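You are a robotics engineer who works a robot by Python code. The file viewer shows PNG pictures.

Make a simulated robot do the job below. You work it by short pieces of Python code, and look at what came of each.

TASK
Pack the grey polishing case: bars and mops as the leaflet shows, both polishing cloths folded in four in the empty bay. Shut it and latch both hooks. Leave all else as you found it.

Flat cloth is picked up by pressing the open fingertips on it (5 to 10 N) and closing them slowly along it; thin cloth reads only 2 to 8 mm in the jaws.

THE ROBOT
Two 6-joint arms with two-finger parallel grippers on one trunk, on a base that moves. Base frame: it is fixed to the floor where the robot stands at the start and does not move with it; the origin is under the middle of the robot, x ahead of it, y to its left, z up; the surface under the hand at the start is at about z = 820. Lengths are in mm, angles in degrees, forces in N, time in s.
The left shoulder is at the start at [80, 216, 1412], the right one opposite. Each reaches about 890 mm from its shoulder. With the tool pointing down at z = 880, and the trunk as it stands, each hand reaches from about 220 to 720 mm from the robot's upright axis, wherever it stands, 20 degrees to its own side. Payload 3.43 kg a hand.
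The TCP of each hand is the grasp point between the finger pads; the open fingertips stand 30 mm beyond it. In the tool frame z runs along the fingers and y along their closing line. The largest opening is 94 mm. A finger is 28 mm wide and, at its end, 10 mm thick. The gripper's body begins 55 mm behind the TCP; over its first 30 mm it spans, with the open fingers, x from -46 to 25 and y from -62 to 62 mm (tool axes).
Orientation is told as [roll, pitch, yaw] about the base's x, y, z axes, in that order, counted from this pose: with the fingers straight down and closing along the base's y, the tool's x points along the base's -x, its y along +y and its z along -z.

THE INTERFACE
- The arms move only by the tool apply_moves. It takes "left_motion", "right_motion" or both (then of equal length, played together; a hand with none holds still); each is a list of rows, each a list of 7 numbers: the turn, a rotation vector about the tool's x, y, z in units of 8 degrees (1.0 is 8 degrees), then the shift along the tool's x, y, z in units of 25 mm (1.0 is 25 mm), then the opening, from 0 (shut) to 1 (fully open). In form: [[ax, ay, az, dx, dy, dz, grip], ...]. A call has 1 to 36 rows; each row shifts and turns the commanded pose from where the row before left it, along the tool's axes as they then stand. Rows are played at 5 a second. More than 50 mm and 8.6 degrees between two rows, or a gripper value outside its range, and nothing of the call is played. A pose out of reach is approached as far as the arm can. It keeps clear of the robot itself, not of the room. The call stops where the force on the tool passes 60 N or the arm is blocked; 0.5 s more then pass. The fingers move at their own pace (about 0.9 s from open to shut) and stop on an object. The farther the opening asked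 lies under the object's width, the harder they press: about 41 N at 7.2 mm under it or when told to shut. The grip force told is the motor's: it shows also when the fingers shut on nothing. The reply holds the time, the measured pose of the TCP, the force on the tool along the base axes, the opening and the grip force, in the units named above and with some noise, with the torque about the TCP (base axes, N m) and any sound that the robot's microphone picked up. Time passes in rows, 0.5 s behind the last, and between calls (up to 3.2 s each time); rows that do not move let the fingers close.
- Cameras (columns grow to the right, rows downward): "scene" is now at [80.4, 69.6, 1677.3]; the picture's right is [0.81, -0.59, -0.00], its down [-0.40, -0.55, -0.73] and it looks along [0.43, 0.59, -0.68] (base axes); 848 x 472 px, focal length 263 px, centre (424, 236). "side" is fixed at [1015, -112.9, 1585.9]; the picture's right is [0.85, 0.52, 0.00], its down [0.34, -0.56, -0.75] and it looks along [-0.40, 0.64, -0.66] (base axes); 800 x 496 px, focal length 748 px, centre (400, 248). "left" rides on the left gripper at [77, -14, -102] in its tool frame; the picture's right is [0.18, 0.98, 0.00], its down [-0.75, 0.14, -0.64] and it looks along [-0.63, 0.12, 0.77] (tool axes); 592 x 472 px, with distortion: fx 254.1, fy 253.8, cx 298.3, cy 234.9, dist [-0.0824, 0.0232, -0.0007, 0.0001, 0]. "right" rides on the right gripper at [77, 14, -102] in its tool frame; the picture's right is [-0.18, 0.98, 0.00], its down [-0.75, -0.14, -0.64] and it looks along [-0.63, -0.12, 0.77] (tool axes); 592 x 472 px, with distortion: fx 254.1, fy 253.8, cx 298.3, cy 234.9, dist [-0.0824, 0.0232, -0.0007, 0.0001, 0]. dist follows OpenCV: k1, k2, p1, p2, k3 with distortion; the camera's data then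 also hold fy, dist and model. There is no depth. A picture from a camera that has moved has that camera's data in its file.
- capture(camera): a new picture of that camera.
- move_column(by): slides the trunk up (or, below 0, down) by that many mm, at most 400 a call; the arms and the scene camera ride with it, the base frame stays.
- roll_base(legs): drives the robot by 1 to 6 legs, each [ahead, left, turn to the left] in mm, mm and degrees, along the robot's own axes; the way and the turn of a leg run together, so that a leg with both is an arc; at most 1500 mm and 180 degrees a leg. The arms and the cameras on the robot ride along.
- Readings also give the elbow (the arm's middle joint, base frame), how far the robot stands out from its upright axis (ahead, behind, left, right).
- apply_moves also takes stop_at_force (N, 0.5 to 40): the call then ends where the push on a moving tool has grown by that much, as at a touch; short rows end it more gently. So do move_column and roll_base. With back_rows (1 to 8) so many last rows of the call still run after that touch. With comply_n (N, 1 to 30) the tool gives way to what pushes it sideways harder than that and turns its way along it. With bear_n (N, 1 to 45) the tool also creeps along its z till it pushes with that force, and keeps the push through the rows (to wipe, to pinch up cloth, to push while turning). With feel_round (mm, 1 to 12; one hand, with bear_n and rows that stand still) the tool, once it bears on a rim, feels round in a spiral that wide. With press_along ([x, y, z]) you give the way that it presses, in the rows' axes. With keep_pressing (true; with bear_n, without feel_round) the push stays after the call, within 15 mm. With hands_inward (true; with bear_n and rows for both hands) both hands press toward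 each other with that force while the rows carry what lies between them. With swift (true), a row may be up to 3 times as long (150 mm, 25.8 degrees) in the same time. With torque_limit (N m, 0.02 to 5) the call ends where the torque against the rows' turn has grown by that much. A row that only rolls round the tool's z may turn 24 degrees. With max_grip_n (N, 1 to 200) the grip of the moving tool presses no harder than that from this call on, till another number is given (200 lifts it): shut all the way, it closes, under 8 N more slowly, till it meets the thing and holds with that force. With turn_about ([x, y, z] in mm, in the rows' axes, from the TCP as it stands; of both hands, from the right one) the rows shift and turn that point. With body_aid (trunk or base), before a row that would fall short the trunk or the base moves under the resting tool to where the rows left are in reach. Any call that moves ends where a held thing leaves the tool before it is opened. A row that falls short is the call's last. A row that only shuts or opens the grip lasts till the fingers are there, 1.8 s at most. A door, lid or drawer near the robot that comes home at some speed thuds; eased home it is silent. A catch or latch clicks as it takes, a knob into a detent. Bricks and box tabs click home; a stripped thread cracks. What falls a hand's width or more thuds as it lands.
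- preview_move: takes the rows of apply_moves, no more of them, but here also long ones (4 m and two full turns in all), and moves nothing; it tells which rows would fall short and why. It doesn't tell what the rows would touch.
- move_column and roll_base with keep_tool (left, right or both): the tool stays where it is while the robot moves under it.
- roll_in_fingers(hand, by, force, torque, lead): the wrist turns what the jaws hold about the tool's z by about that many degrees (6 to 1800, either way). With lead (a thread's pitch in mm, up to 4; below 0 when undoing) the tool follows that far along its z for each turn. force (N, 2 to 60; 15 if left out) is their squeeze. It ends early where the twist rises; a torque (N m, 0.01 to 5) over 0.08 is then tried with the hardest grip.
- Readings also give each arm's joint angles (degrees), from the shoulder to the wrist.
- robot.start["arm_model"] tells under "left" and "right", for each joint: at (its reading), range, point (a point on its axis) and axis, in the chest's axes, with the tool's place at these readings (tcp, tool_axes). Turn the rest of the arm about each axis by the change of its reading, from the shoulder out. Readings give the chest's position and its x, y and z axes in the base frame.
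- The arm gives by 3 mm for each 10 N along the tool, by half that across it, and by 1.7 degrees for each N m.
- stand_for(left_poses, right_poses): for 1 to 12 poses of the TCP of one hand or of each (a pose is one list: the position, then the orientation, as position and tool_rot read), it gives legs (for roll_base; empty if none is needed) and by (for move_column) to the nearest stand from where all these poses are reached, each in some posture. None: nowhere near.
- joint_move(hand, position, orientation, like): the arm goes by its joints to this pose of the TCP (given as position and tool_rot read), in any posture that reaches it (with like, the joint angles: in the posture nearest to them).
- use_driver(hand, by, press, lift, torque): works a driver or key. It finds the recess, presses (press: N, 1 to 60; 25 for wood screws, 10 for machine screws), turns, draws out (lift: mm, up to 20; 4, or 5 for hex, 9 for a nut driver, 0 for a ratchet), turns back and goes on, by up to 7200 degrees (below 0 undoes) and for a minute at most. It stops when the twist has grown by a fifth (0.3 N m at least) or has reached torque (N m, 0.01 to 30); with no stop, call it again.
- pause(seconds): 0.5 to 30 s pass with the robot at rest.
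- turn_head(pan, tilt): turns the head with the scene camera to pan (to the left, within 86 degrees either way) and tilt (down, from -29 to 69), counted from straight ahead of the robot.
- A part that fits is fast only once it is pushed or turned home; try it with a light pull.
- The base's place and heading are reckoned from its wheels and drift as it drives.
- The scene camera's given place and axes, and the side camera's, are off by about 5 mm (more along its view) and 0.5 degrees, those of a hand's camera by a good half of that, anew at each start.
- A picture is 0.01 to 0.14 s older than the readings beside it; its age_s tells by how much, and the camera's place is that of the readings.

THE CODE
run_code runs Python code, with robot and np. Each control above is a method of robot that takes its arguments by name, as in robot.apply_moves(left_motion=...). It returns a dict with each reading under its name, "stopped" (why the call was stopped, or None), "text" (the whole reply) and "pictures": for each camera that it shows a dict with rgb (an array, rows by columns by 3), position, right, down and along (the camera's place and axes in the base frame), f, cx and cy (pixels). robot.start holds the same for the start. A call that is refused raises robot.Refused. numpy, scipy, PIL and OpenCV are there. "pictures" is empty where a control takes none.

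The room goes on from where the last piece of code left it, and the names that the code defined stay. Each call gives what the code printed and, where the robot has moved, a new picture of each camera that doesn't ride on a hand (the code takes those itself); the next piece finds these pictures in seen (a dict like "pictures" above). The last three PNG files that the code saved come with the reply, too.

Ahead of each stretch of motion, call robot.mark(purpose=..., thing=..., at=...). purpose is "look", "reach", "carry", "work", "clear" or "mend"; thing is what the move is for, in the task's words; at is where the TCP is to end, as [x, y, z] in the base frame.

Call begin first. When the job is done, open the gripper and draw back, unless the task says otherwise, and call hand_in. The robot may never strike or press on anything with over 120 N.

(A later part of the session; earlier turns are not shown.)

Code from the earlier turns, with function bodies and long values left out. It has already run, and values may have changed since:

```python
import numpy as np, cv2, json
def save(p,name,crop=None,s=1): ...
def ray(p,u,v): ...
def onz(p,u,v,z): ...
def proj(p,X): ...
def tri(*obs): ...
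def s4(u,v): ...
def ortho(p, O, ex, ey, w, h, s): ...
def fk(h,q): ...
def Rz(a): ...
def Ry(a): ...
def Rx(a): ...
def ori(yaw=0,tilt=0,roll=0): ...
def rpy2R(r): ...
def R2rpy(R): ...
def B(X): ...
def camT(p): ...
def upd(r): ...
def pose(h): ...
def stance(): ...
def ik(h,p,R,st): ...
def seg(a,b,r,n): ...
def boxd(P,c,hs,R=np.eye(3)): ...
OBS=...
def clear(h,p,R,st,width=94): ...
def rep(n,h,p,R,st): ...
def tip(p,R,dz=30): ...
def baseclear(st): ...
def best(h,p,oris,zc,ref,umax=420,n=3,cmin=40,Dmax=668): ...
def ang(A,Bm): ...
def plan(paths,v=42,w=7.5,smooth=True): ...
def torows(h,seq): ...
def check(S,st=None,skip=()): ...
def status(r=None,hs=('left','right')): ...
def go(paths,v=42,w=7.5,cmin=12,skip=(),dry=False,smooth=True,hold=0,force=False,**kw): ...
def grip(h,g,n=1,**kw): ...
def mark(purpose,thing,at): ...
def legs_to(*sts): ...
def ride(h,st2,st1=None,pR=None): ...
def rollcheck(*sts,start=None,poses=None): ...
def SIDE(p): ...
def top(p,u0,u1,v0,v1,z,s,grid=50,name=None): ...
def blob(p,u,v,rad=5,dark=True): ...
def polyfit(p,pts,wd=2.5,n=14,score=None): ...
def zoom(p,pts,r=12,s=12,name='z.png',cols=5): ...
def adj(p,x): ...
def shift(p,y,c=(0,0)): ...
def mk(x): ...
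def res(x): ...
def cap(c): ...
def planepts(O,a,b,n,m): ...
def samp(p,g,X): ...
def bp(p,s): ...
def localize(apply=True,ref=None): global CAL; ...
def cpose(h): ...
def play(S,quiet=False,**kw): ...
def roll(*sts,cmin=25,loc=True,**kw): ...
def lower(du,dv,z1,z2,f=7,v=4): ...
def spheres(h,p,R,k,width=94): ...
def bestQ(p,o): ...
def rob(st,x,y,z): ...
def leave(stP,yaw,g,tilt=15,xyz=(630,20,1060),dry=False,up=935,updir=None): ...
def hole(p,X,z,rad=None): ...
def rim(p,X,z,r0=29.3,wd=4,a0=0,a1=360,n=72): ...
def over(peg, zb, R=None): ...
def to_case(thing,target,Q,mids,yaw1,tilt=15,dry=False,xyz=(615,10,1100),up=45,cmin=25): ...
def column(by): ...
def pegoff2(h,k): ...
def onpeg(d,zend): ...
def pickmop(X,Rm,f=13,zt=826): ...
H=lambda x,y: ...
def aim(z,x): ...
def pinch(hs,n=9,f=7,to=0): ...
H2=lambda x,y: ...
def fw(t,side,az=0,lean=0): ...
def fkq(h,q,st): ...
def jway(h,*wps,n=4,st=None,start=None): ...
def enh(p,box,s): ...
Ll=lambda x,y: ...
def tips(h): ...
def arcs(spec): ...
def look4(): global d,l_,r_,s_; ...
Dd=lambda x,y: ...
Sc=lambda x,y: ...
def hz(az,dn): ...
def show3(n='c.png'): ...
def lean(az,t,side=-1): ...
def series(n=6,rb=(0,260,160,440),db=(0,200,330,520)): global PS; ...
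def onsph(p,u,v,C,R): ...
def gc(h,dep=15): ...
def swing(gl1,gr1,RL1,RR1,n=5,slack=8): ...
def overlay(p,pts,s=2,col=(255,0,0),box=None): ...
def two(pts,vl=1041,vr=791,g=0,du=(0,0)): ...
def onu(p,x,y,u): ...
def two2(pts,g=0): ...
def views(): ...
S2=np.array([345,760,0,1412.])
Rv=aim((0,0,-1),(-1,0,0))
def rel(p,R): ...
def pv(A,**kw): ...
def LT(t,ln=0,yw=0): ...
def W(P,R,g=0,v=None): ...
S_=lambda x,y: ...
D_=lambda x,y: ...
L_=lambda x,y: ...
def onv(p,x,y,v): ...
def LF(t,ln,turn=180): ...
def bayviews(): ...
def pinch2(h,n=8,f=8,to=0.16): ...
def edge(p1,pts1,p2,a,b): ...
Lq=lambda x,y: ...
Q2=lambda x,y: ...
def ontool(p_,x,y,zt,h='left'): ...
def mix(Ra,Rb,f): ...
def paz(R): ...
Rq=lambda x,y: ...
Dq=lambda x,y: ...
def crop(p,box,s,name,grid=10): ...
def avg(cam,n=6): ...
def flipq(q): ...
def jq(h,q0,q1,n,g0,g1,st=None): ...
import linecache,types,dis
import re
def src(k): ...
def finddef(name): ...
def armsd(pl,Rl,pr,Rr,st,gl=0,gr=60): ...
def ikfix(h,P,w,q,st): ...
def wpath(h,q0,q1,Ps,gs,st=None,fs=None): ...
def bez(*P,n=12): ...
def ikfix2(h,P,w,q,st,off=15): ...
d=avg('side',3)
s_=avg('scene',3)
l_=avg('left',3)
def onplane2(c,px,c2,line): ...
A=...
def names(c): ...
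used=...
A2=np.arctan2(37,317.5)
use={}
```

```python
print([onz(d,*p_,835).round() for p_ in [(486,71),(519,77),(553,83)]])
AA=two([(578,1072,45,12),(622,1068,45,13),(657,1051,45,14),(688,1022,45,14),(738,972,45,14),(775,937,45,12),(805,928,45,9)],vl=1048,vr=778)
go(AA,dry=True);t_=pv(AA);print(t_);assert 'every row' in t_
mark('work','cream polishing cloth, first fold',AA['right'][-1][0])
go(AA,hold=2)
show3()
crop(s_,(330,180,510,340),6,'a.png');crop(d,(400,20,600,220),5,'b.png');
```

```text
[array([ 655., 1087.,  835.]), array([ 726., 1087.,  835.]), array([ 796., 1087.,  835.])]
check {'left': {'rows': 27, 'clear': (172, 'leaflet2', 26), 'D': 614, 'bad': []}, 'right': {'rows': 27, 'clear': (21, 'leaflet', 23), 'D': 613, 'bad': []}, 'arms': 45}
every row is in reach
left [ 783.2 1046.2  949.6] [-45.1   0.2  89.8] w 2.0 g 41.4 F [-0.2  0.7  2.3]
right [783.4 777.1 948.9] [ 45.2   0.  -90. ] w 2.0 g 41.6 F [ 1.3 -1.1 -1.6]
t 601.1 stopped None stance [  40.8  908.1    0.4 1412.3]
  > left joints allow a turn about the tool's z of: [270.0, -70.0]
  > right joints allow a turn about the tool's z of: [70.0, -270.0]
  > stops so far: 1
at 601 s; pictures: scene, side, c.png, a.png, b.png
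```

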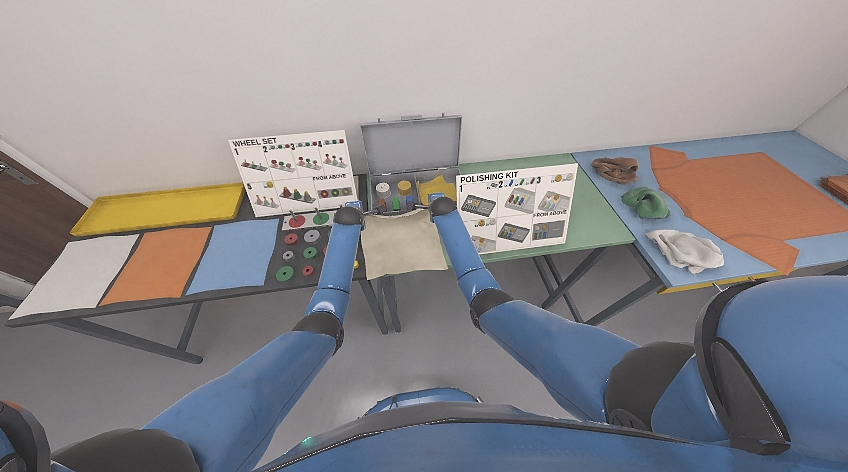

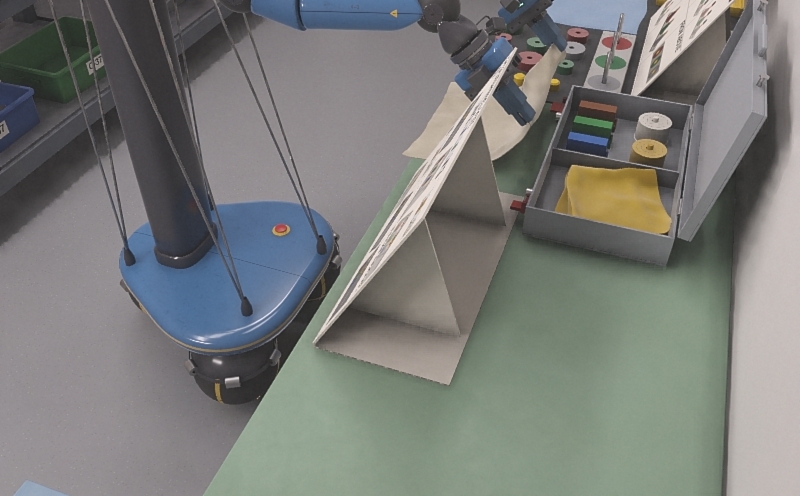

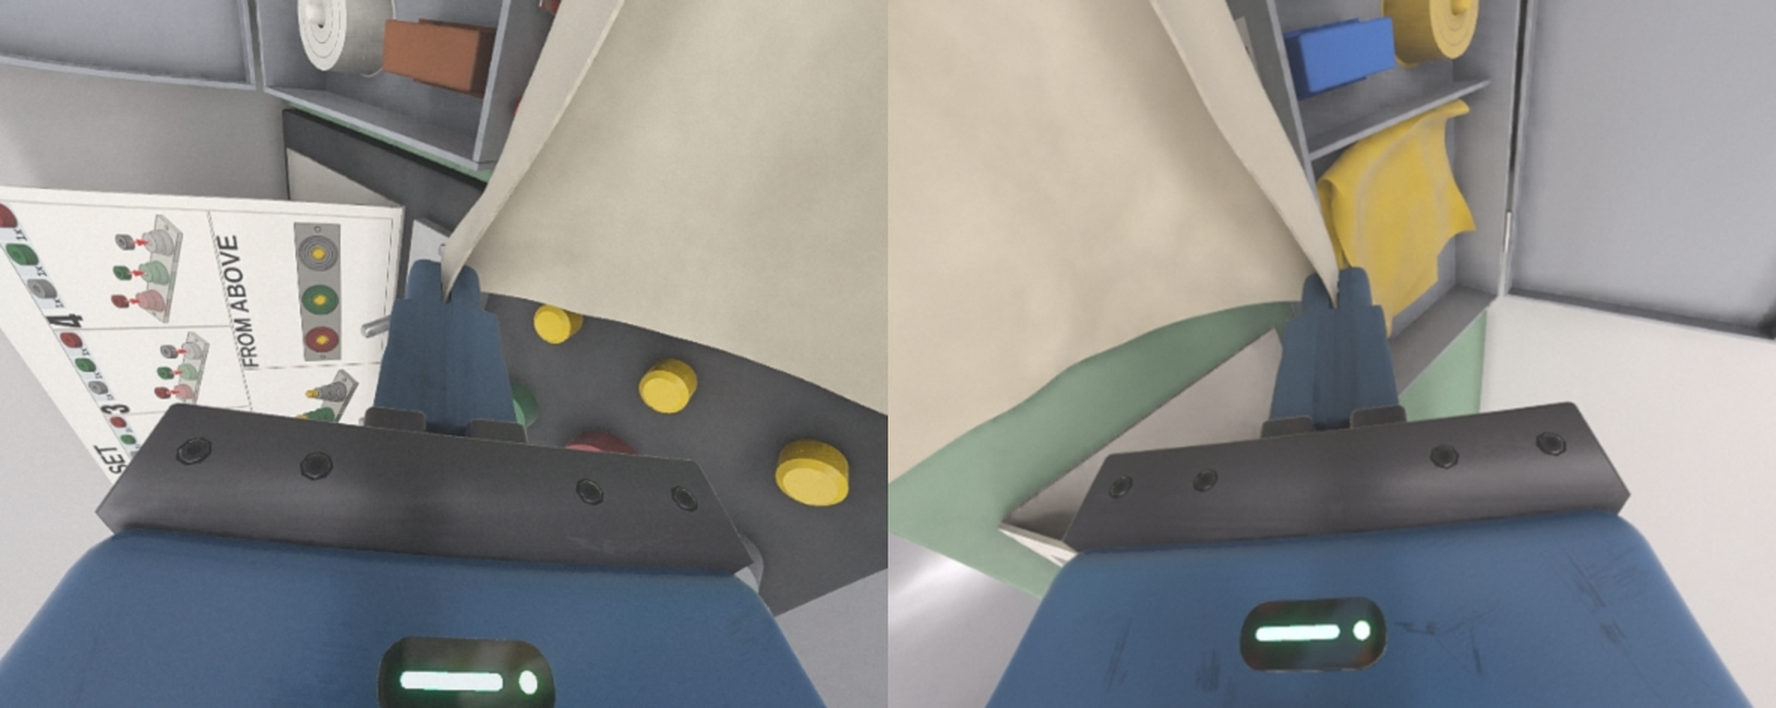

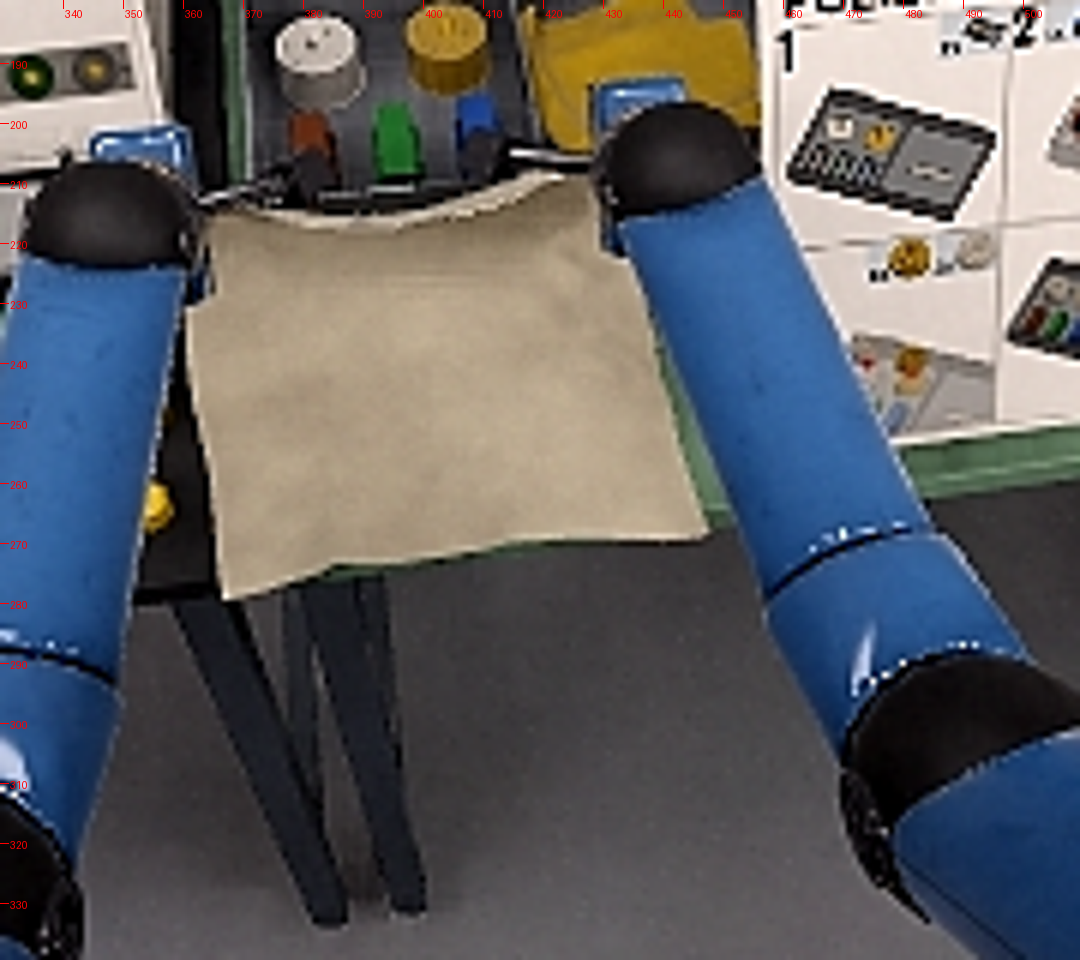

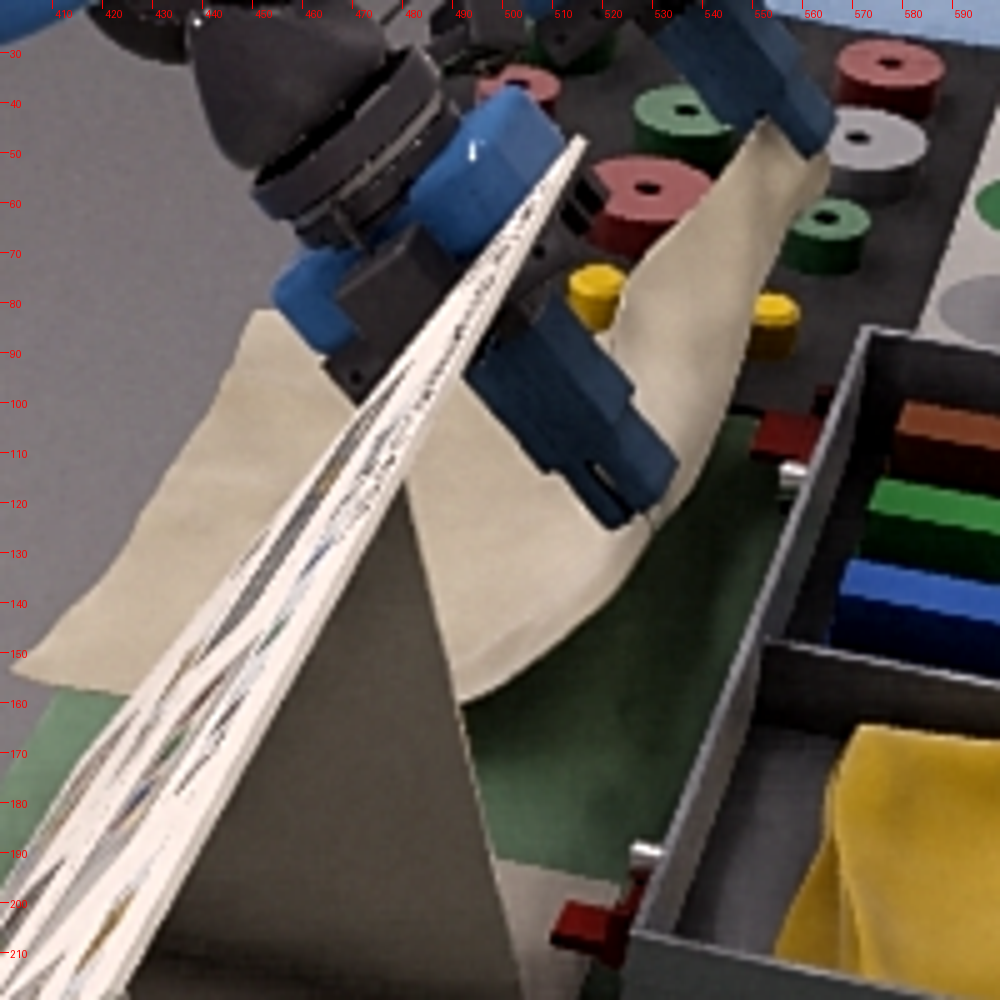

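```python
print('D',tri((s_,447.5,269),(d,401.5,153.5)),'C',tri((s_,366.7,279.5),(d,450,81.5)))
AA=two([(836,924,45,8)],vl=1048,vr=778)
go(AA,hold=2)
show3()
crop(s_,(330,180,510,340),6,'a.png');crop(d,(400,20,600,220),5,'b.png');
```

```text
D (array([589.6, 759.1, 822. ]), [0.36391315220803216, 0.36391315220803644]) C (array([ 589.4, 1049.2,  817.3]), [0.4647721076721518, 0.4647721076724909])
left [ 813.9 1045.8  946.2] [-45.1   0.2  89.8] w 2.0 g 41.1 F [-0.9 -0.4  1.2]
right [813.8 777.2 944.9] [ 45.2   0.1 -90. ] w 2.0 g 40.4 F [ 1.5 -2.4 -0.7]
t 602.9 stopped None stance [  40.7  908.     0.4 1412.3]
  > left joints allow a turn about the tool's z of: [270.0, -70.0]
  > right joints allow a turn about the tool's z of: [70.0, -270.0]
  > stops so far: 1
at 603 s; pictures: scene, side, c.png, a.png, b.png
```

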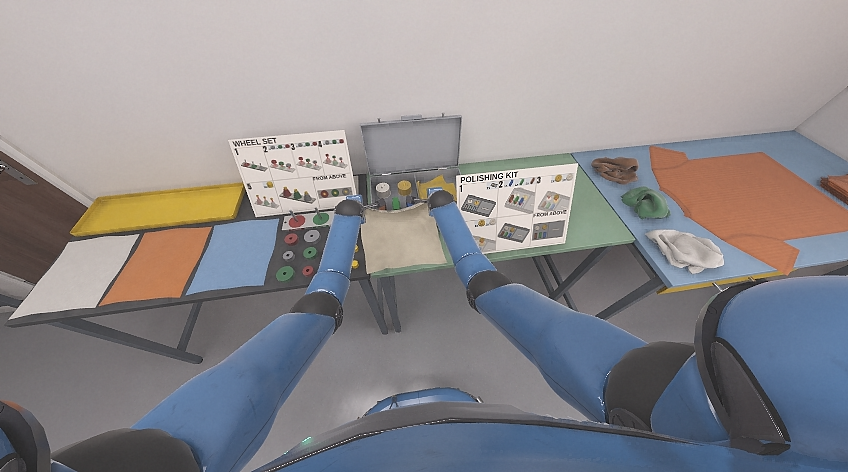

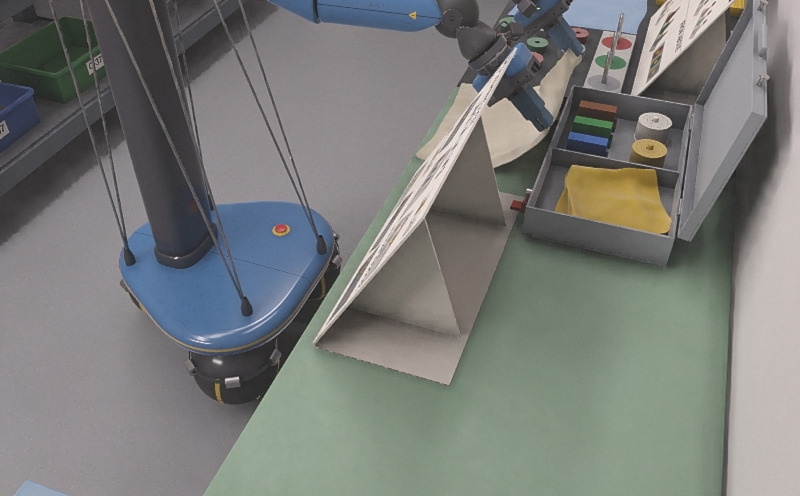

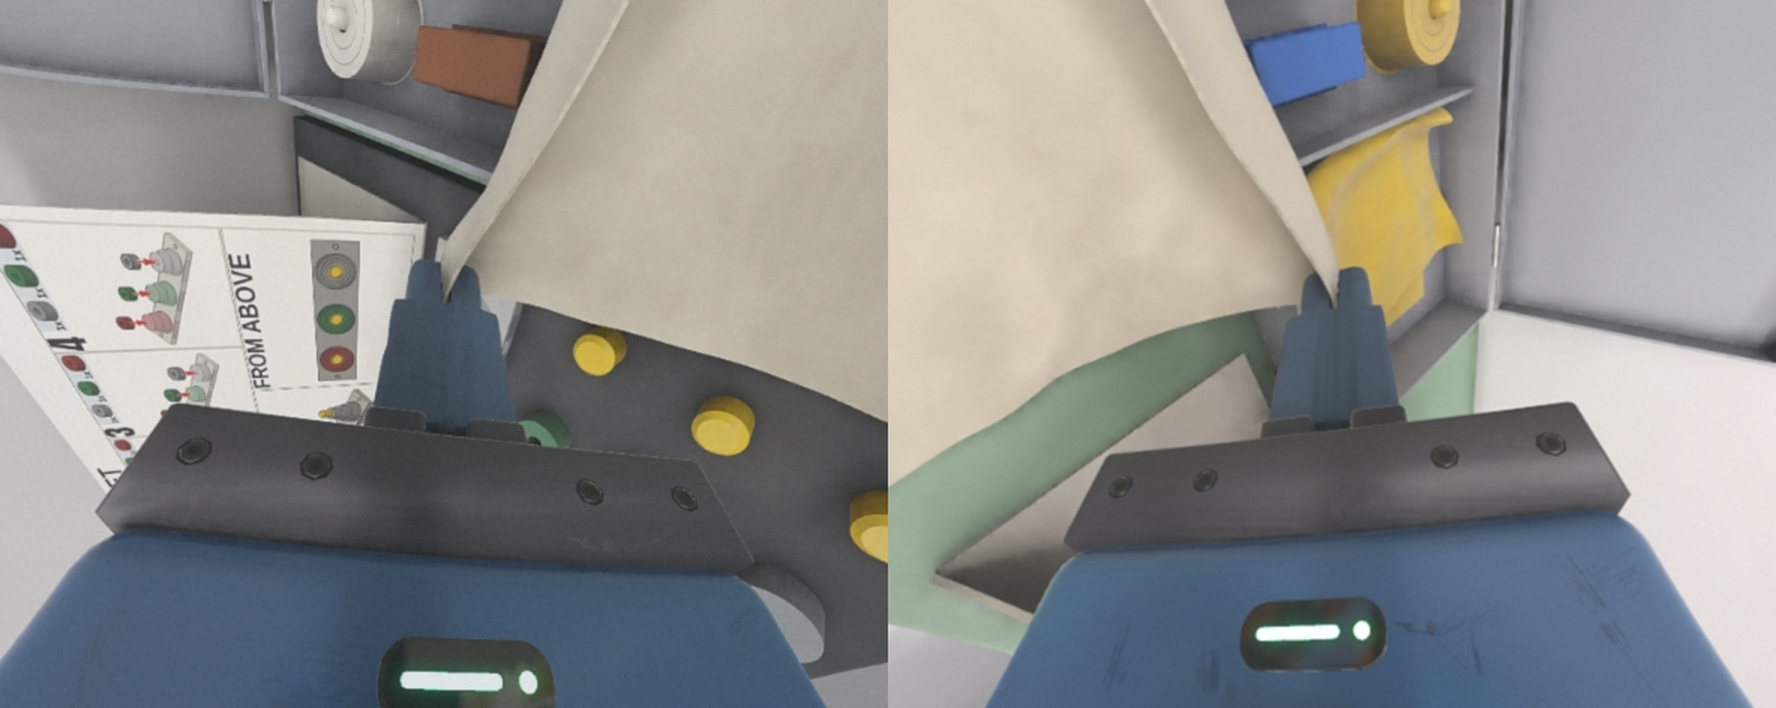

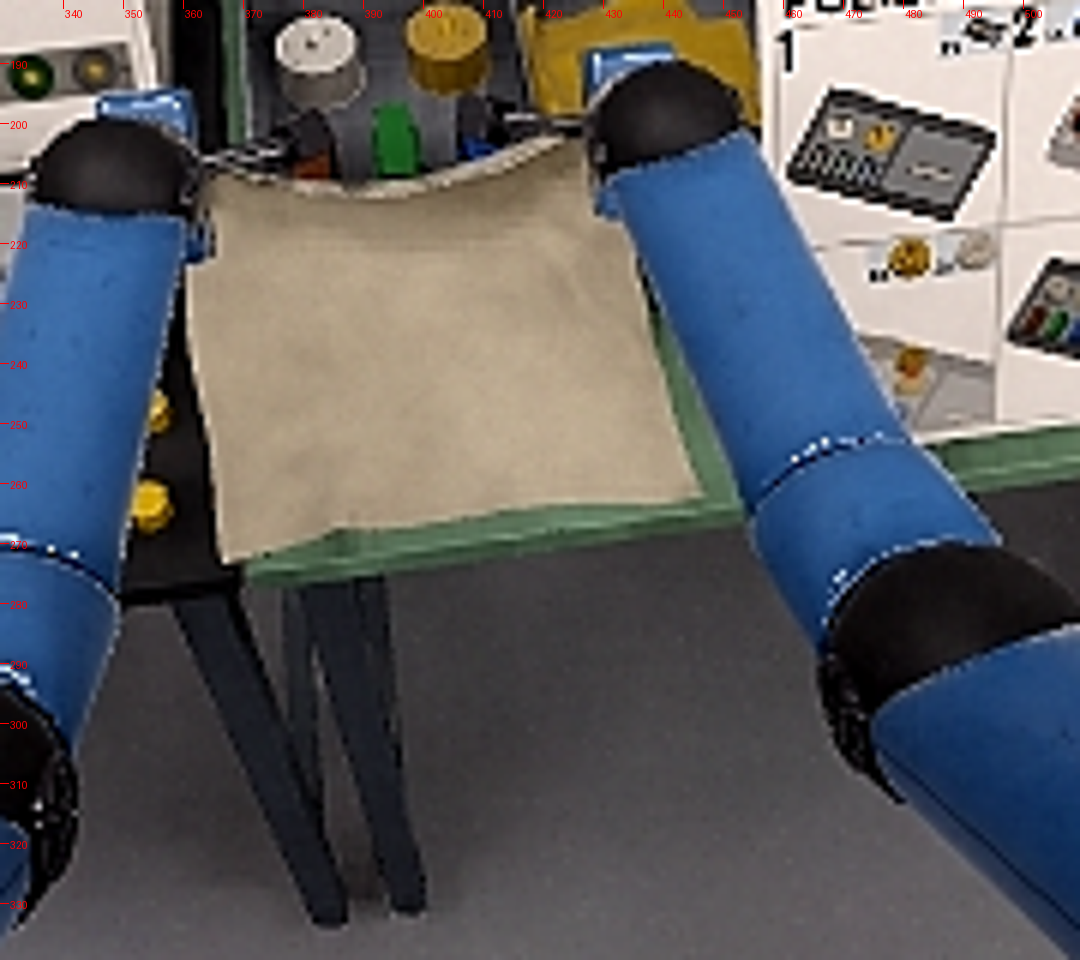

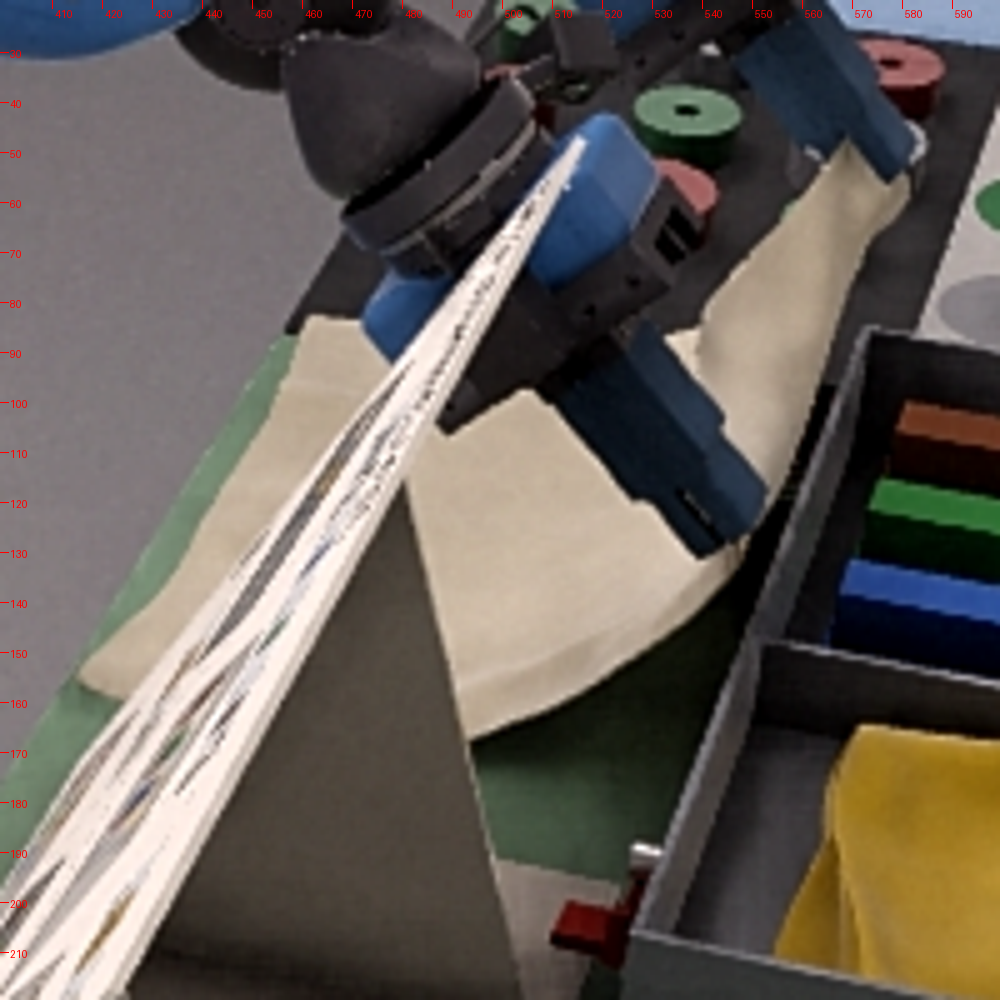

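```python
print('D',tri((s_,446.5,262.5),(d,415,155.5)),'C',tri((s_,366.3,273),(d,461,83)))
AA=two2([(800,928,45,0,1047,777,14),(762,932,46,1,1045,775,15),(730,922,48,3,1043,773,15),(692,888,52,7,1041,771,14),(662,858,55,10,1040,770,11),(643,841,57,12,1039,770,8)])
go(AA,dry=True);t_=pv(AA);print(t_);assert 'every row' in t_
mark('work','cream polishing cloth, first fold',AA['right'][-1][0])
go(AA,hold=2)
show3()
crop(s_,(330,180,510,340),6,'a.png');crop(d,(380,20,580,220),5,'b.png');
```

```text
D (array([615.6, 758.2, 824.4]), [0.5963288845094439, 0.5963288845093796]) C (array([ 613.8, 1049.6,  818.8]), [0.3805006599439294, 0.3805006599436735])
check {'left': {'rows': 21, 'clear': (147, 'leaflet2', 0), 'D': 640, 'bad': []}, 'right': {'rows': 21, 'clear': (19, 'leaflet', 4), 'D': 638, 'bad': []}, 'arms': 54}
every row is in reach
left [ 618.  1043.4  857.7] [-57.7   6.6  79.6] w 2.0 g 41.3 F [-1.5 -0.8  2.5]
right [617.7 763.4 857.1] [ 57.4   6.7 -80.3] w 2.0 g 41.2 F [ 3.7 -1.6  0.5]
t 607.6 stopped None stance [  40.8  908.2    0.4 1412.3]
  > left joints allow a turn about the tool's z of: [250.0, -90.0]
  > right joints allow a turn about the tool's z of: [90.0, -250.0]
  > stops so far: 1
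at 608 s; pictures: scene, side, c.png, a.png, b.png
```

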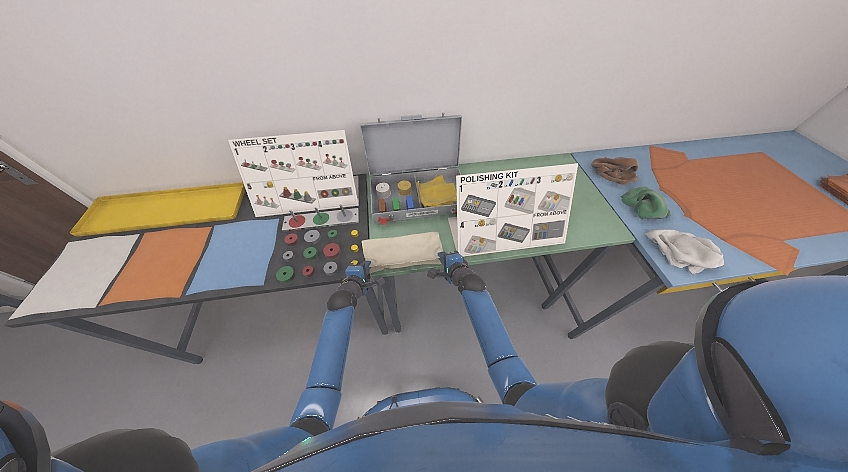

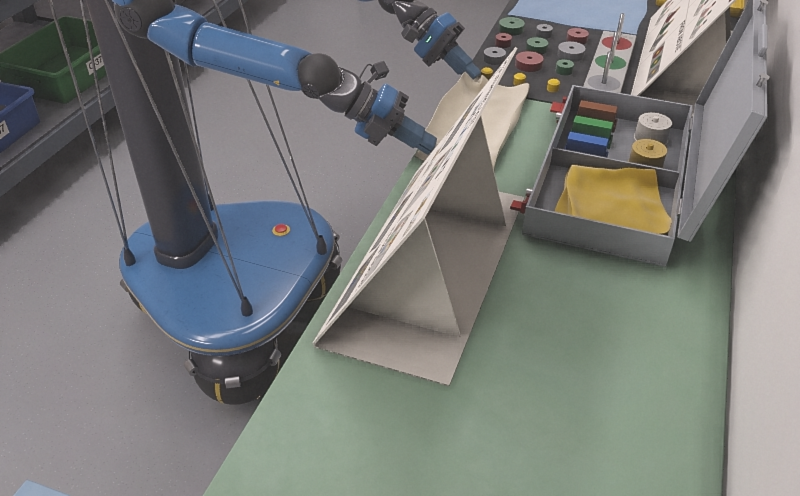

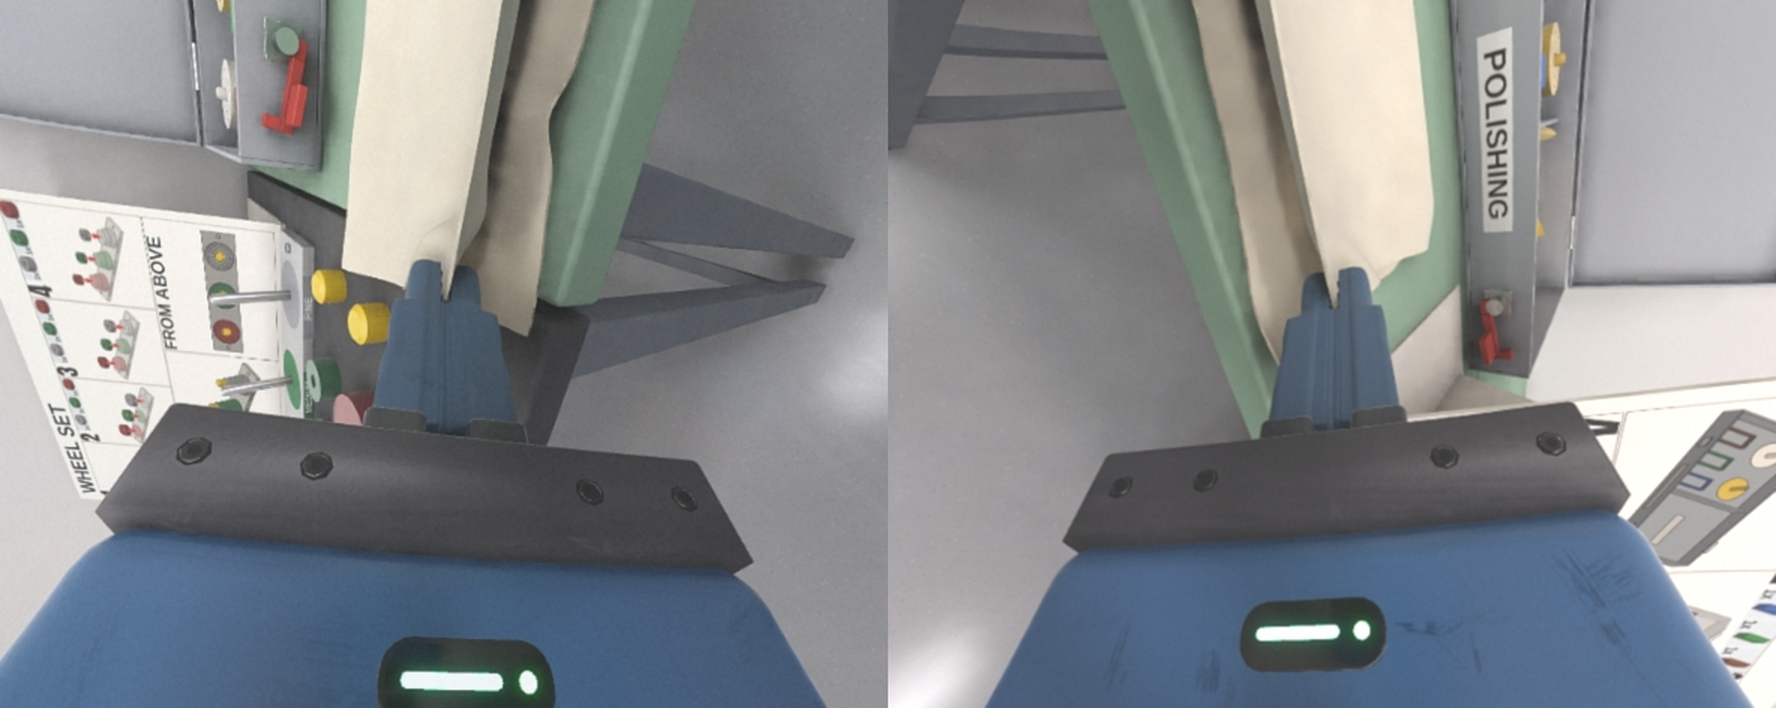

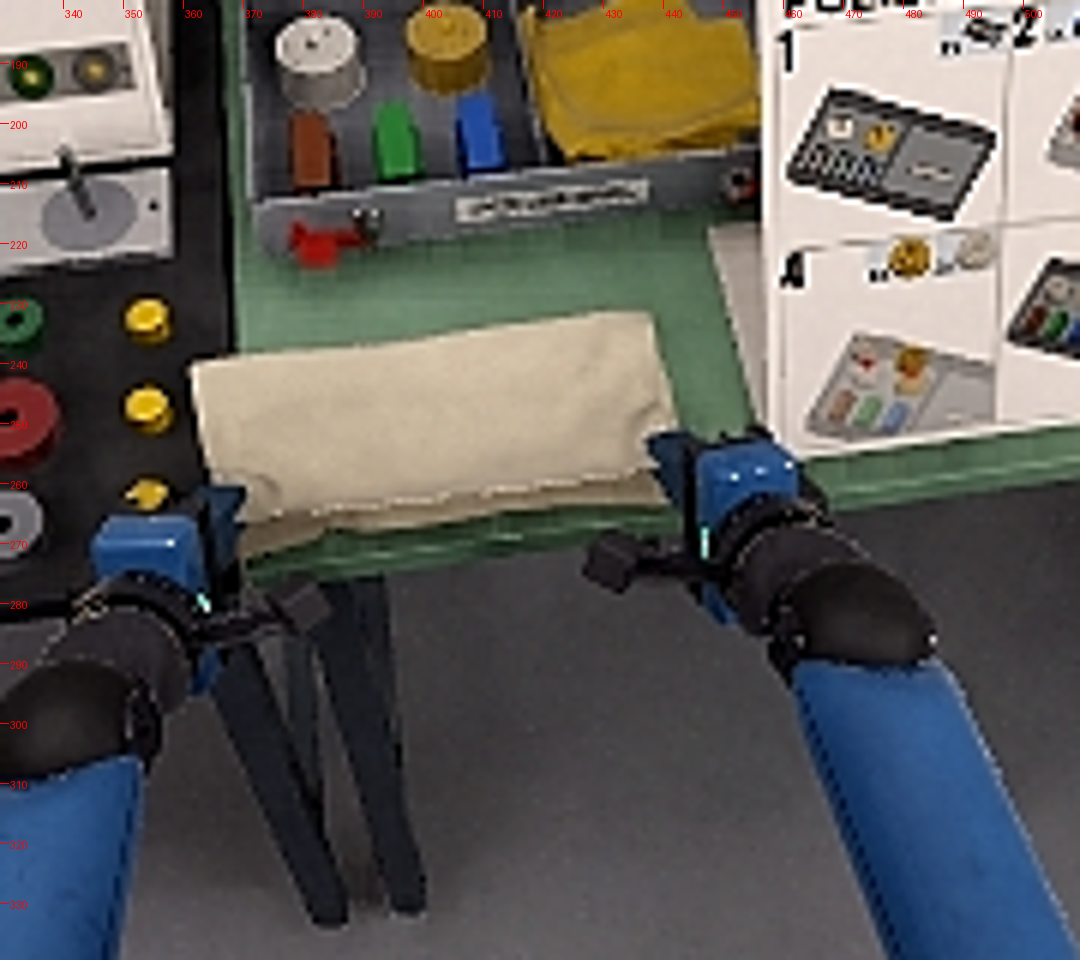

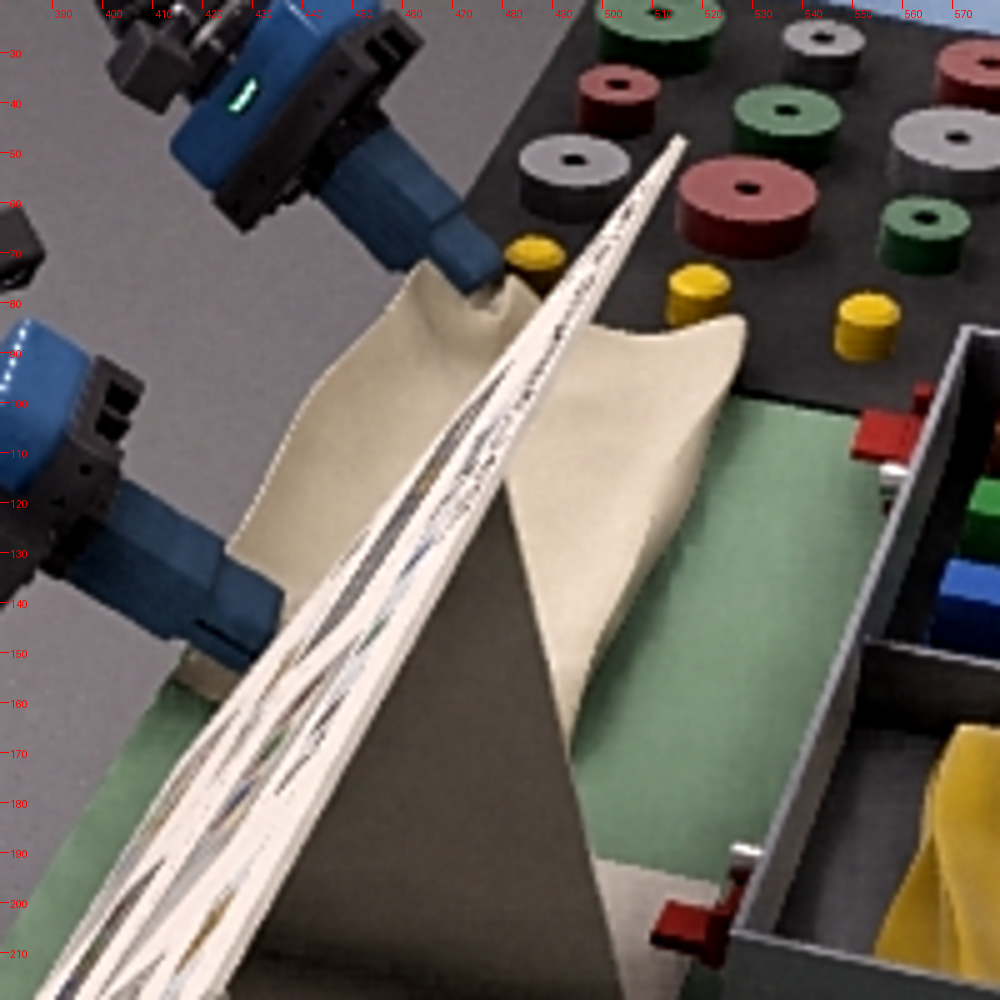

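```python
d=avg('side',8);s_=avg('scene',8)
crop(d,(540,145,690,250),9,'a.png');crop(s_,(405,160,470,215),16,'b.png')
top(d,830,1080,600,840,832,4,name='c.png');
```

```text
at 608 s; pictures: a.png, b.png, c.png
```

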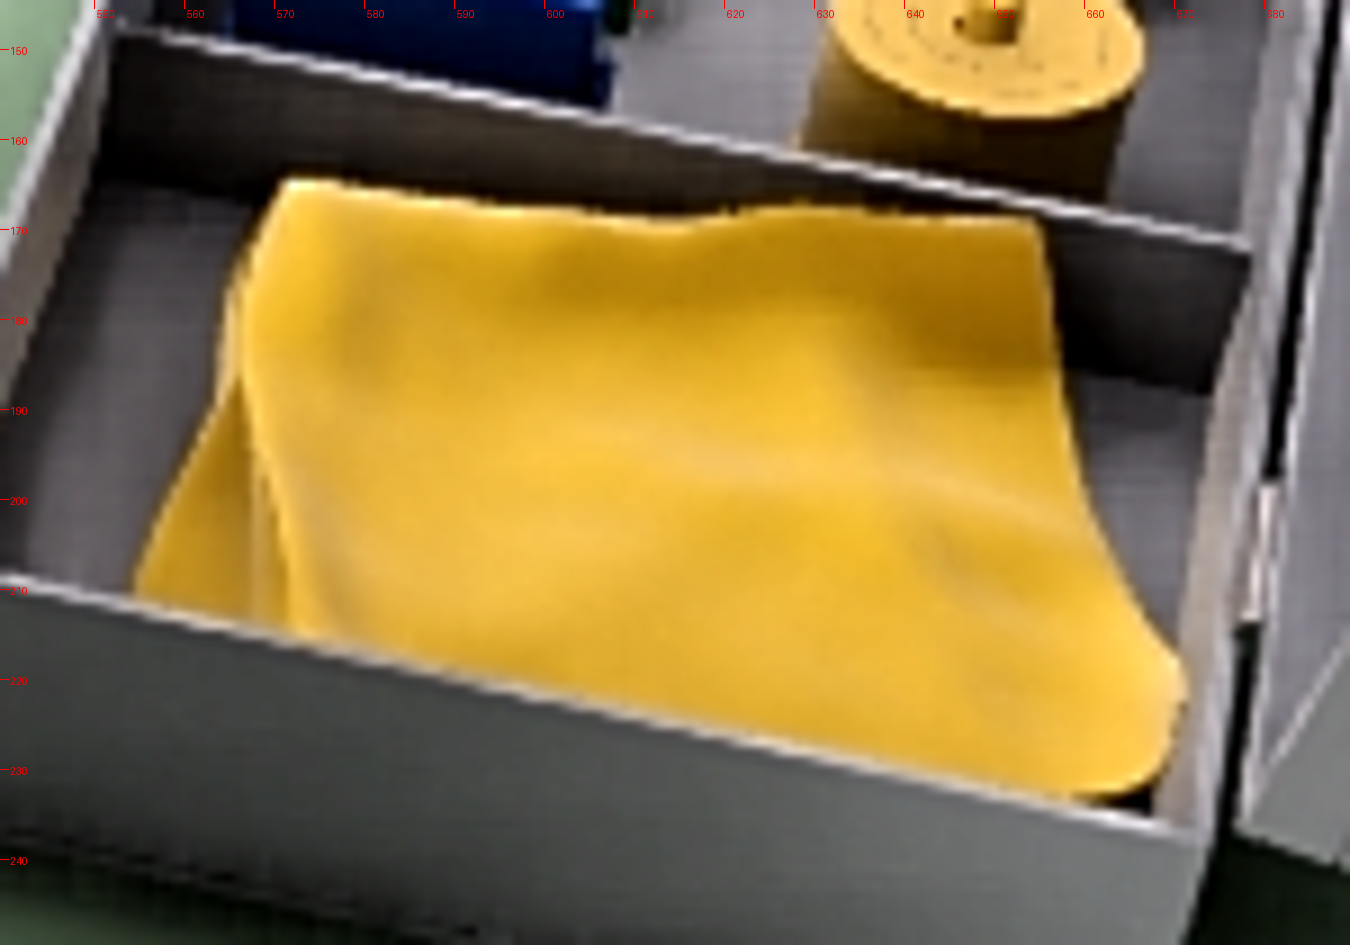

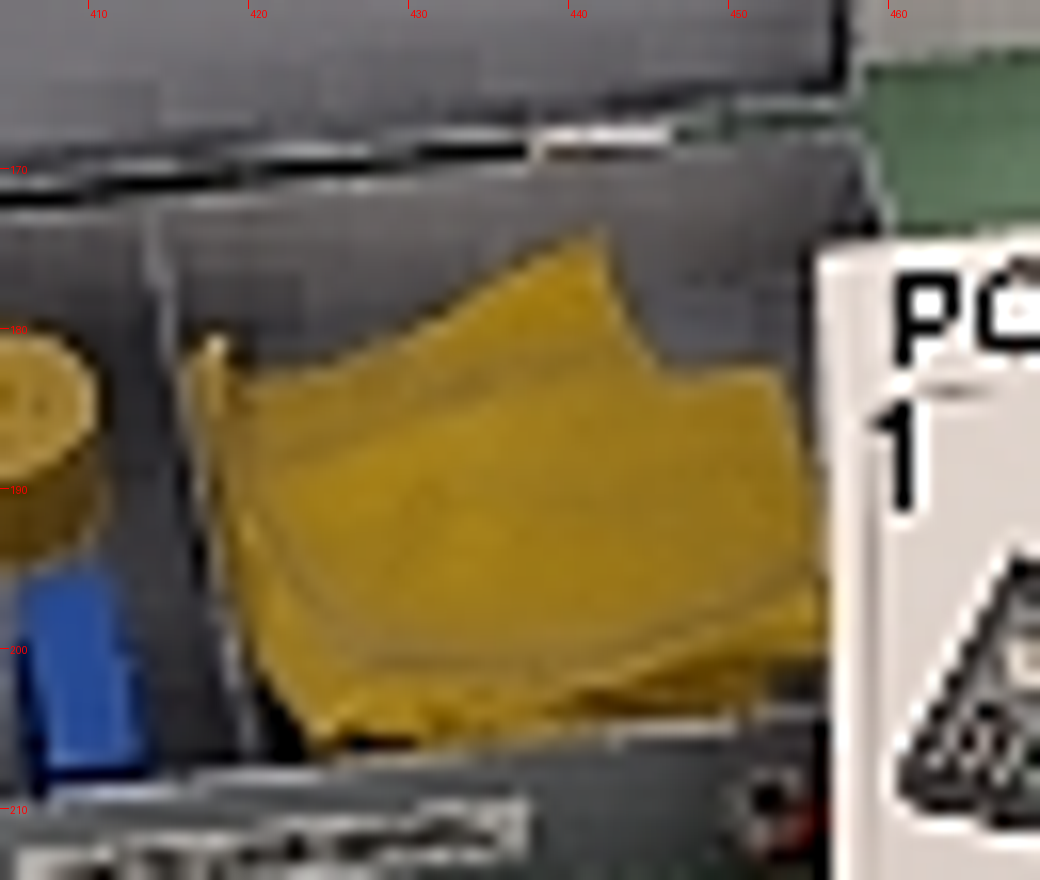

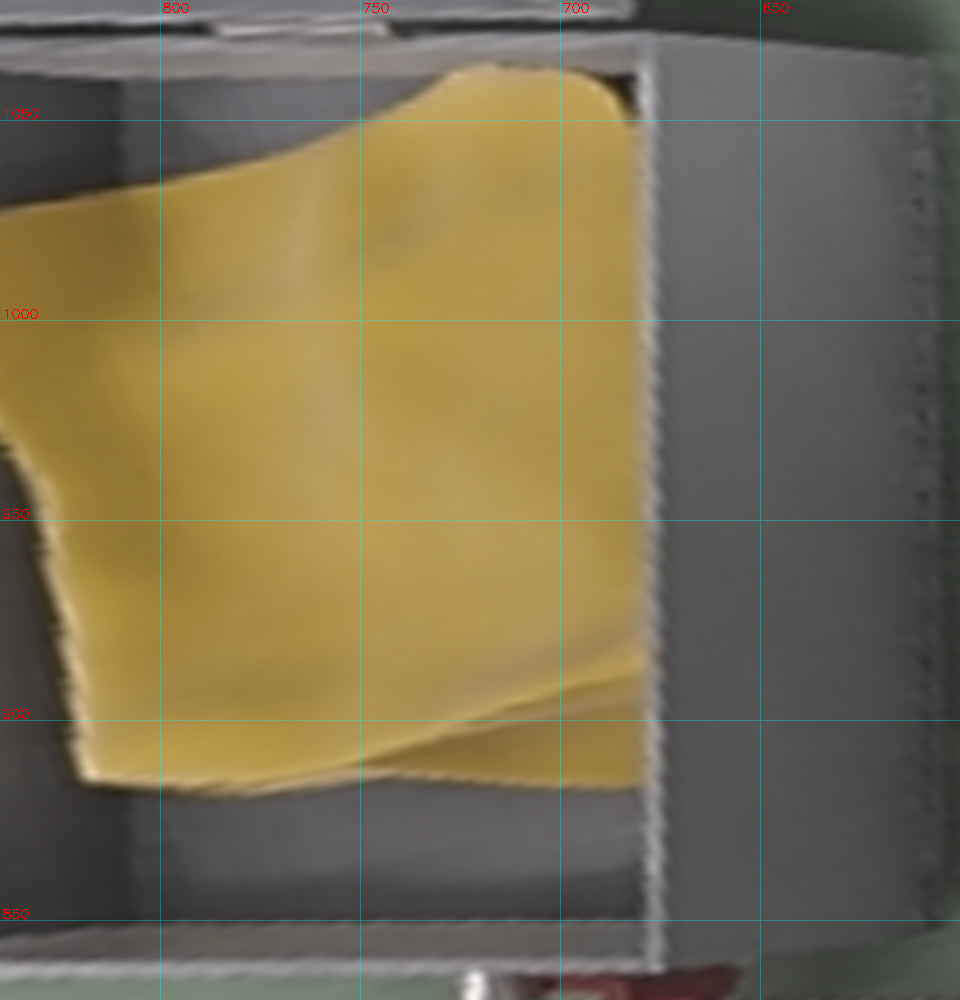

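```python
st=stance()
pl,Rl=cpose('left');pr,Rr=cpose('right')
PRr=rob(st,520,-340,1185);RRp=ori(-20,58);PLr=rob(st,350,145,925)
a=rel(pl,Rl);b=rel(pr,Rr)
AA={'left':a+jway('left',(PLr,Rv,0.85),n=5,start=a[-1]),'right':b+jway('right',(PRr,RRp,0.6),n=5,start=b[-1])}
S_=go(AA,dry=True);print(len(S_['left']));print(pv(AA))
print(rollcheck(S2,poses={'left':(PLr,Rv),'right':(PRr,RRp)}),S2)
for h in AA: print([ (w[0]+w[1][:,2]*30).round().tolist() for w in AA[h]])
```

```text
check {'left': {'rows': 23, 'clear': (293, 'leaflet', 0), 'D': 556, 'bad': []}, 'right': {'rows': 23, 'clear': (44, 'leaflet', 1), 'D': 554, 'bad': []}, 'arms': 118}
23
every row is in reach
{'base': 38, 'left': (130, 'leaflet'), 'right': (70, 'leaflet')} [ 345.  760.    0. 1412.]
[[641.0, 1039.0, 843.0], [641.0, 1039.0, 846.0], [613.0, 1039.0, 853.0], [573.0, 1039.0, 871.0], [549.0, 1029.0, 861.0], [517.0, 1027.0, 857.0], [479.0, 1032.0, 861.0], [436.0, 1042.0, 873.0], [390.0, 1055.0, 895.0]]
[[641.0, 770.0, 843.0], [641.0, 770.0, 846.0], [613.0, 770.0, 853.0], [573.0, 770.0, 871.0], [607.0, 740.0, 932.0], [626.0, 700.0, 995.0], [629.0, 654.0, 1057.0], [616.0, 607.0, 1116.0], [587.0, 563.0, 1169.0]]
at 608 s; pictures: scene, side
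```

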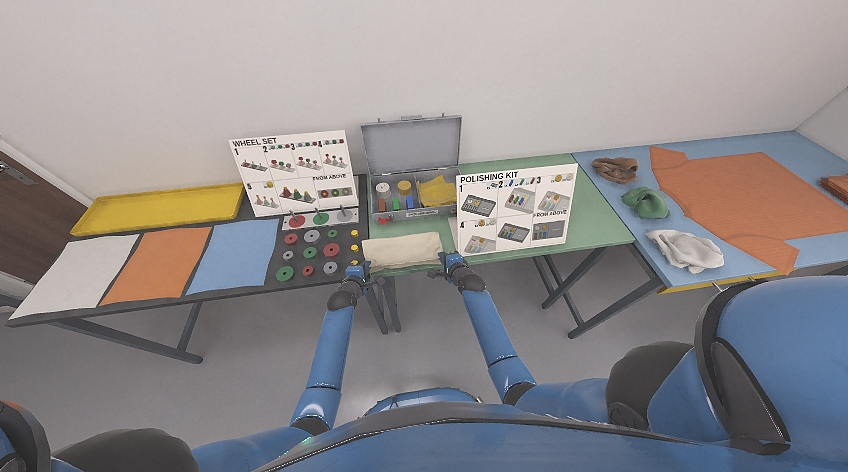

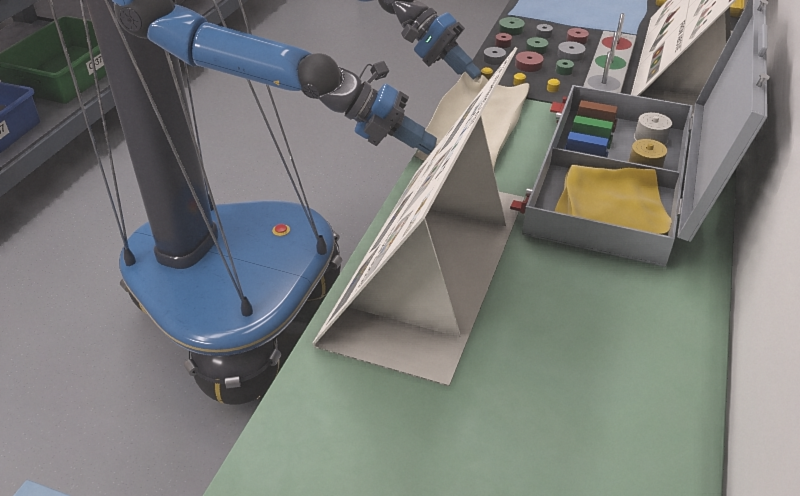

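```python
mark('clear','cream polishing cloth',PLr)
go(AA)
look4()
crop(s_,(330,200,480,300),7,'a.png');crop(d,(380,20,580,220),5,'b.png');top(s_,580,860,720,1120,826,3,name='c.png');
```

```text
left [ 389.2 1054.1  925.5] [ 0.1 -0.1 -0.1] w 78.7 g 0.0 F [-0.4 -1.   1.4]
right [ 561.2  570.7 1185.1] [  0.  -58.2 -20. ] w 55.9 g 0.1 F [ 3.6 -0.4 -3.5]
t 612.9 stopped None stance [  40.6  908.     0.4 1412.3]
  > left joints allow a turn about the tool's z of: [180.0, -150.0]
  > right joints allow a turn about the tool's z of: [160.0, -170.0]
  > stops so far: 1
at 613 s; pictures: scene, side, a.png, b.png, c.png
```

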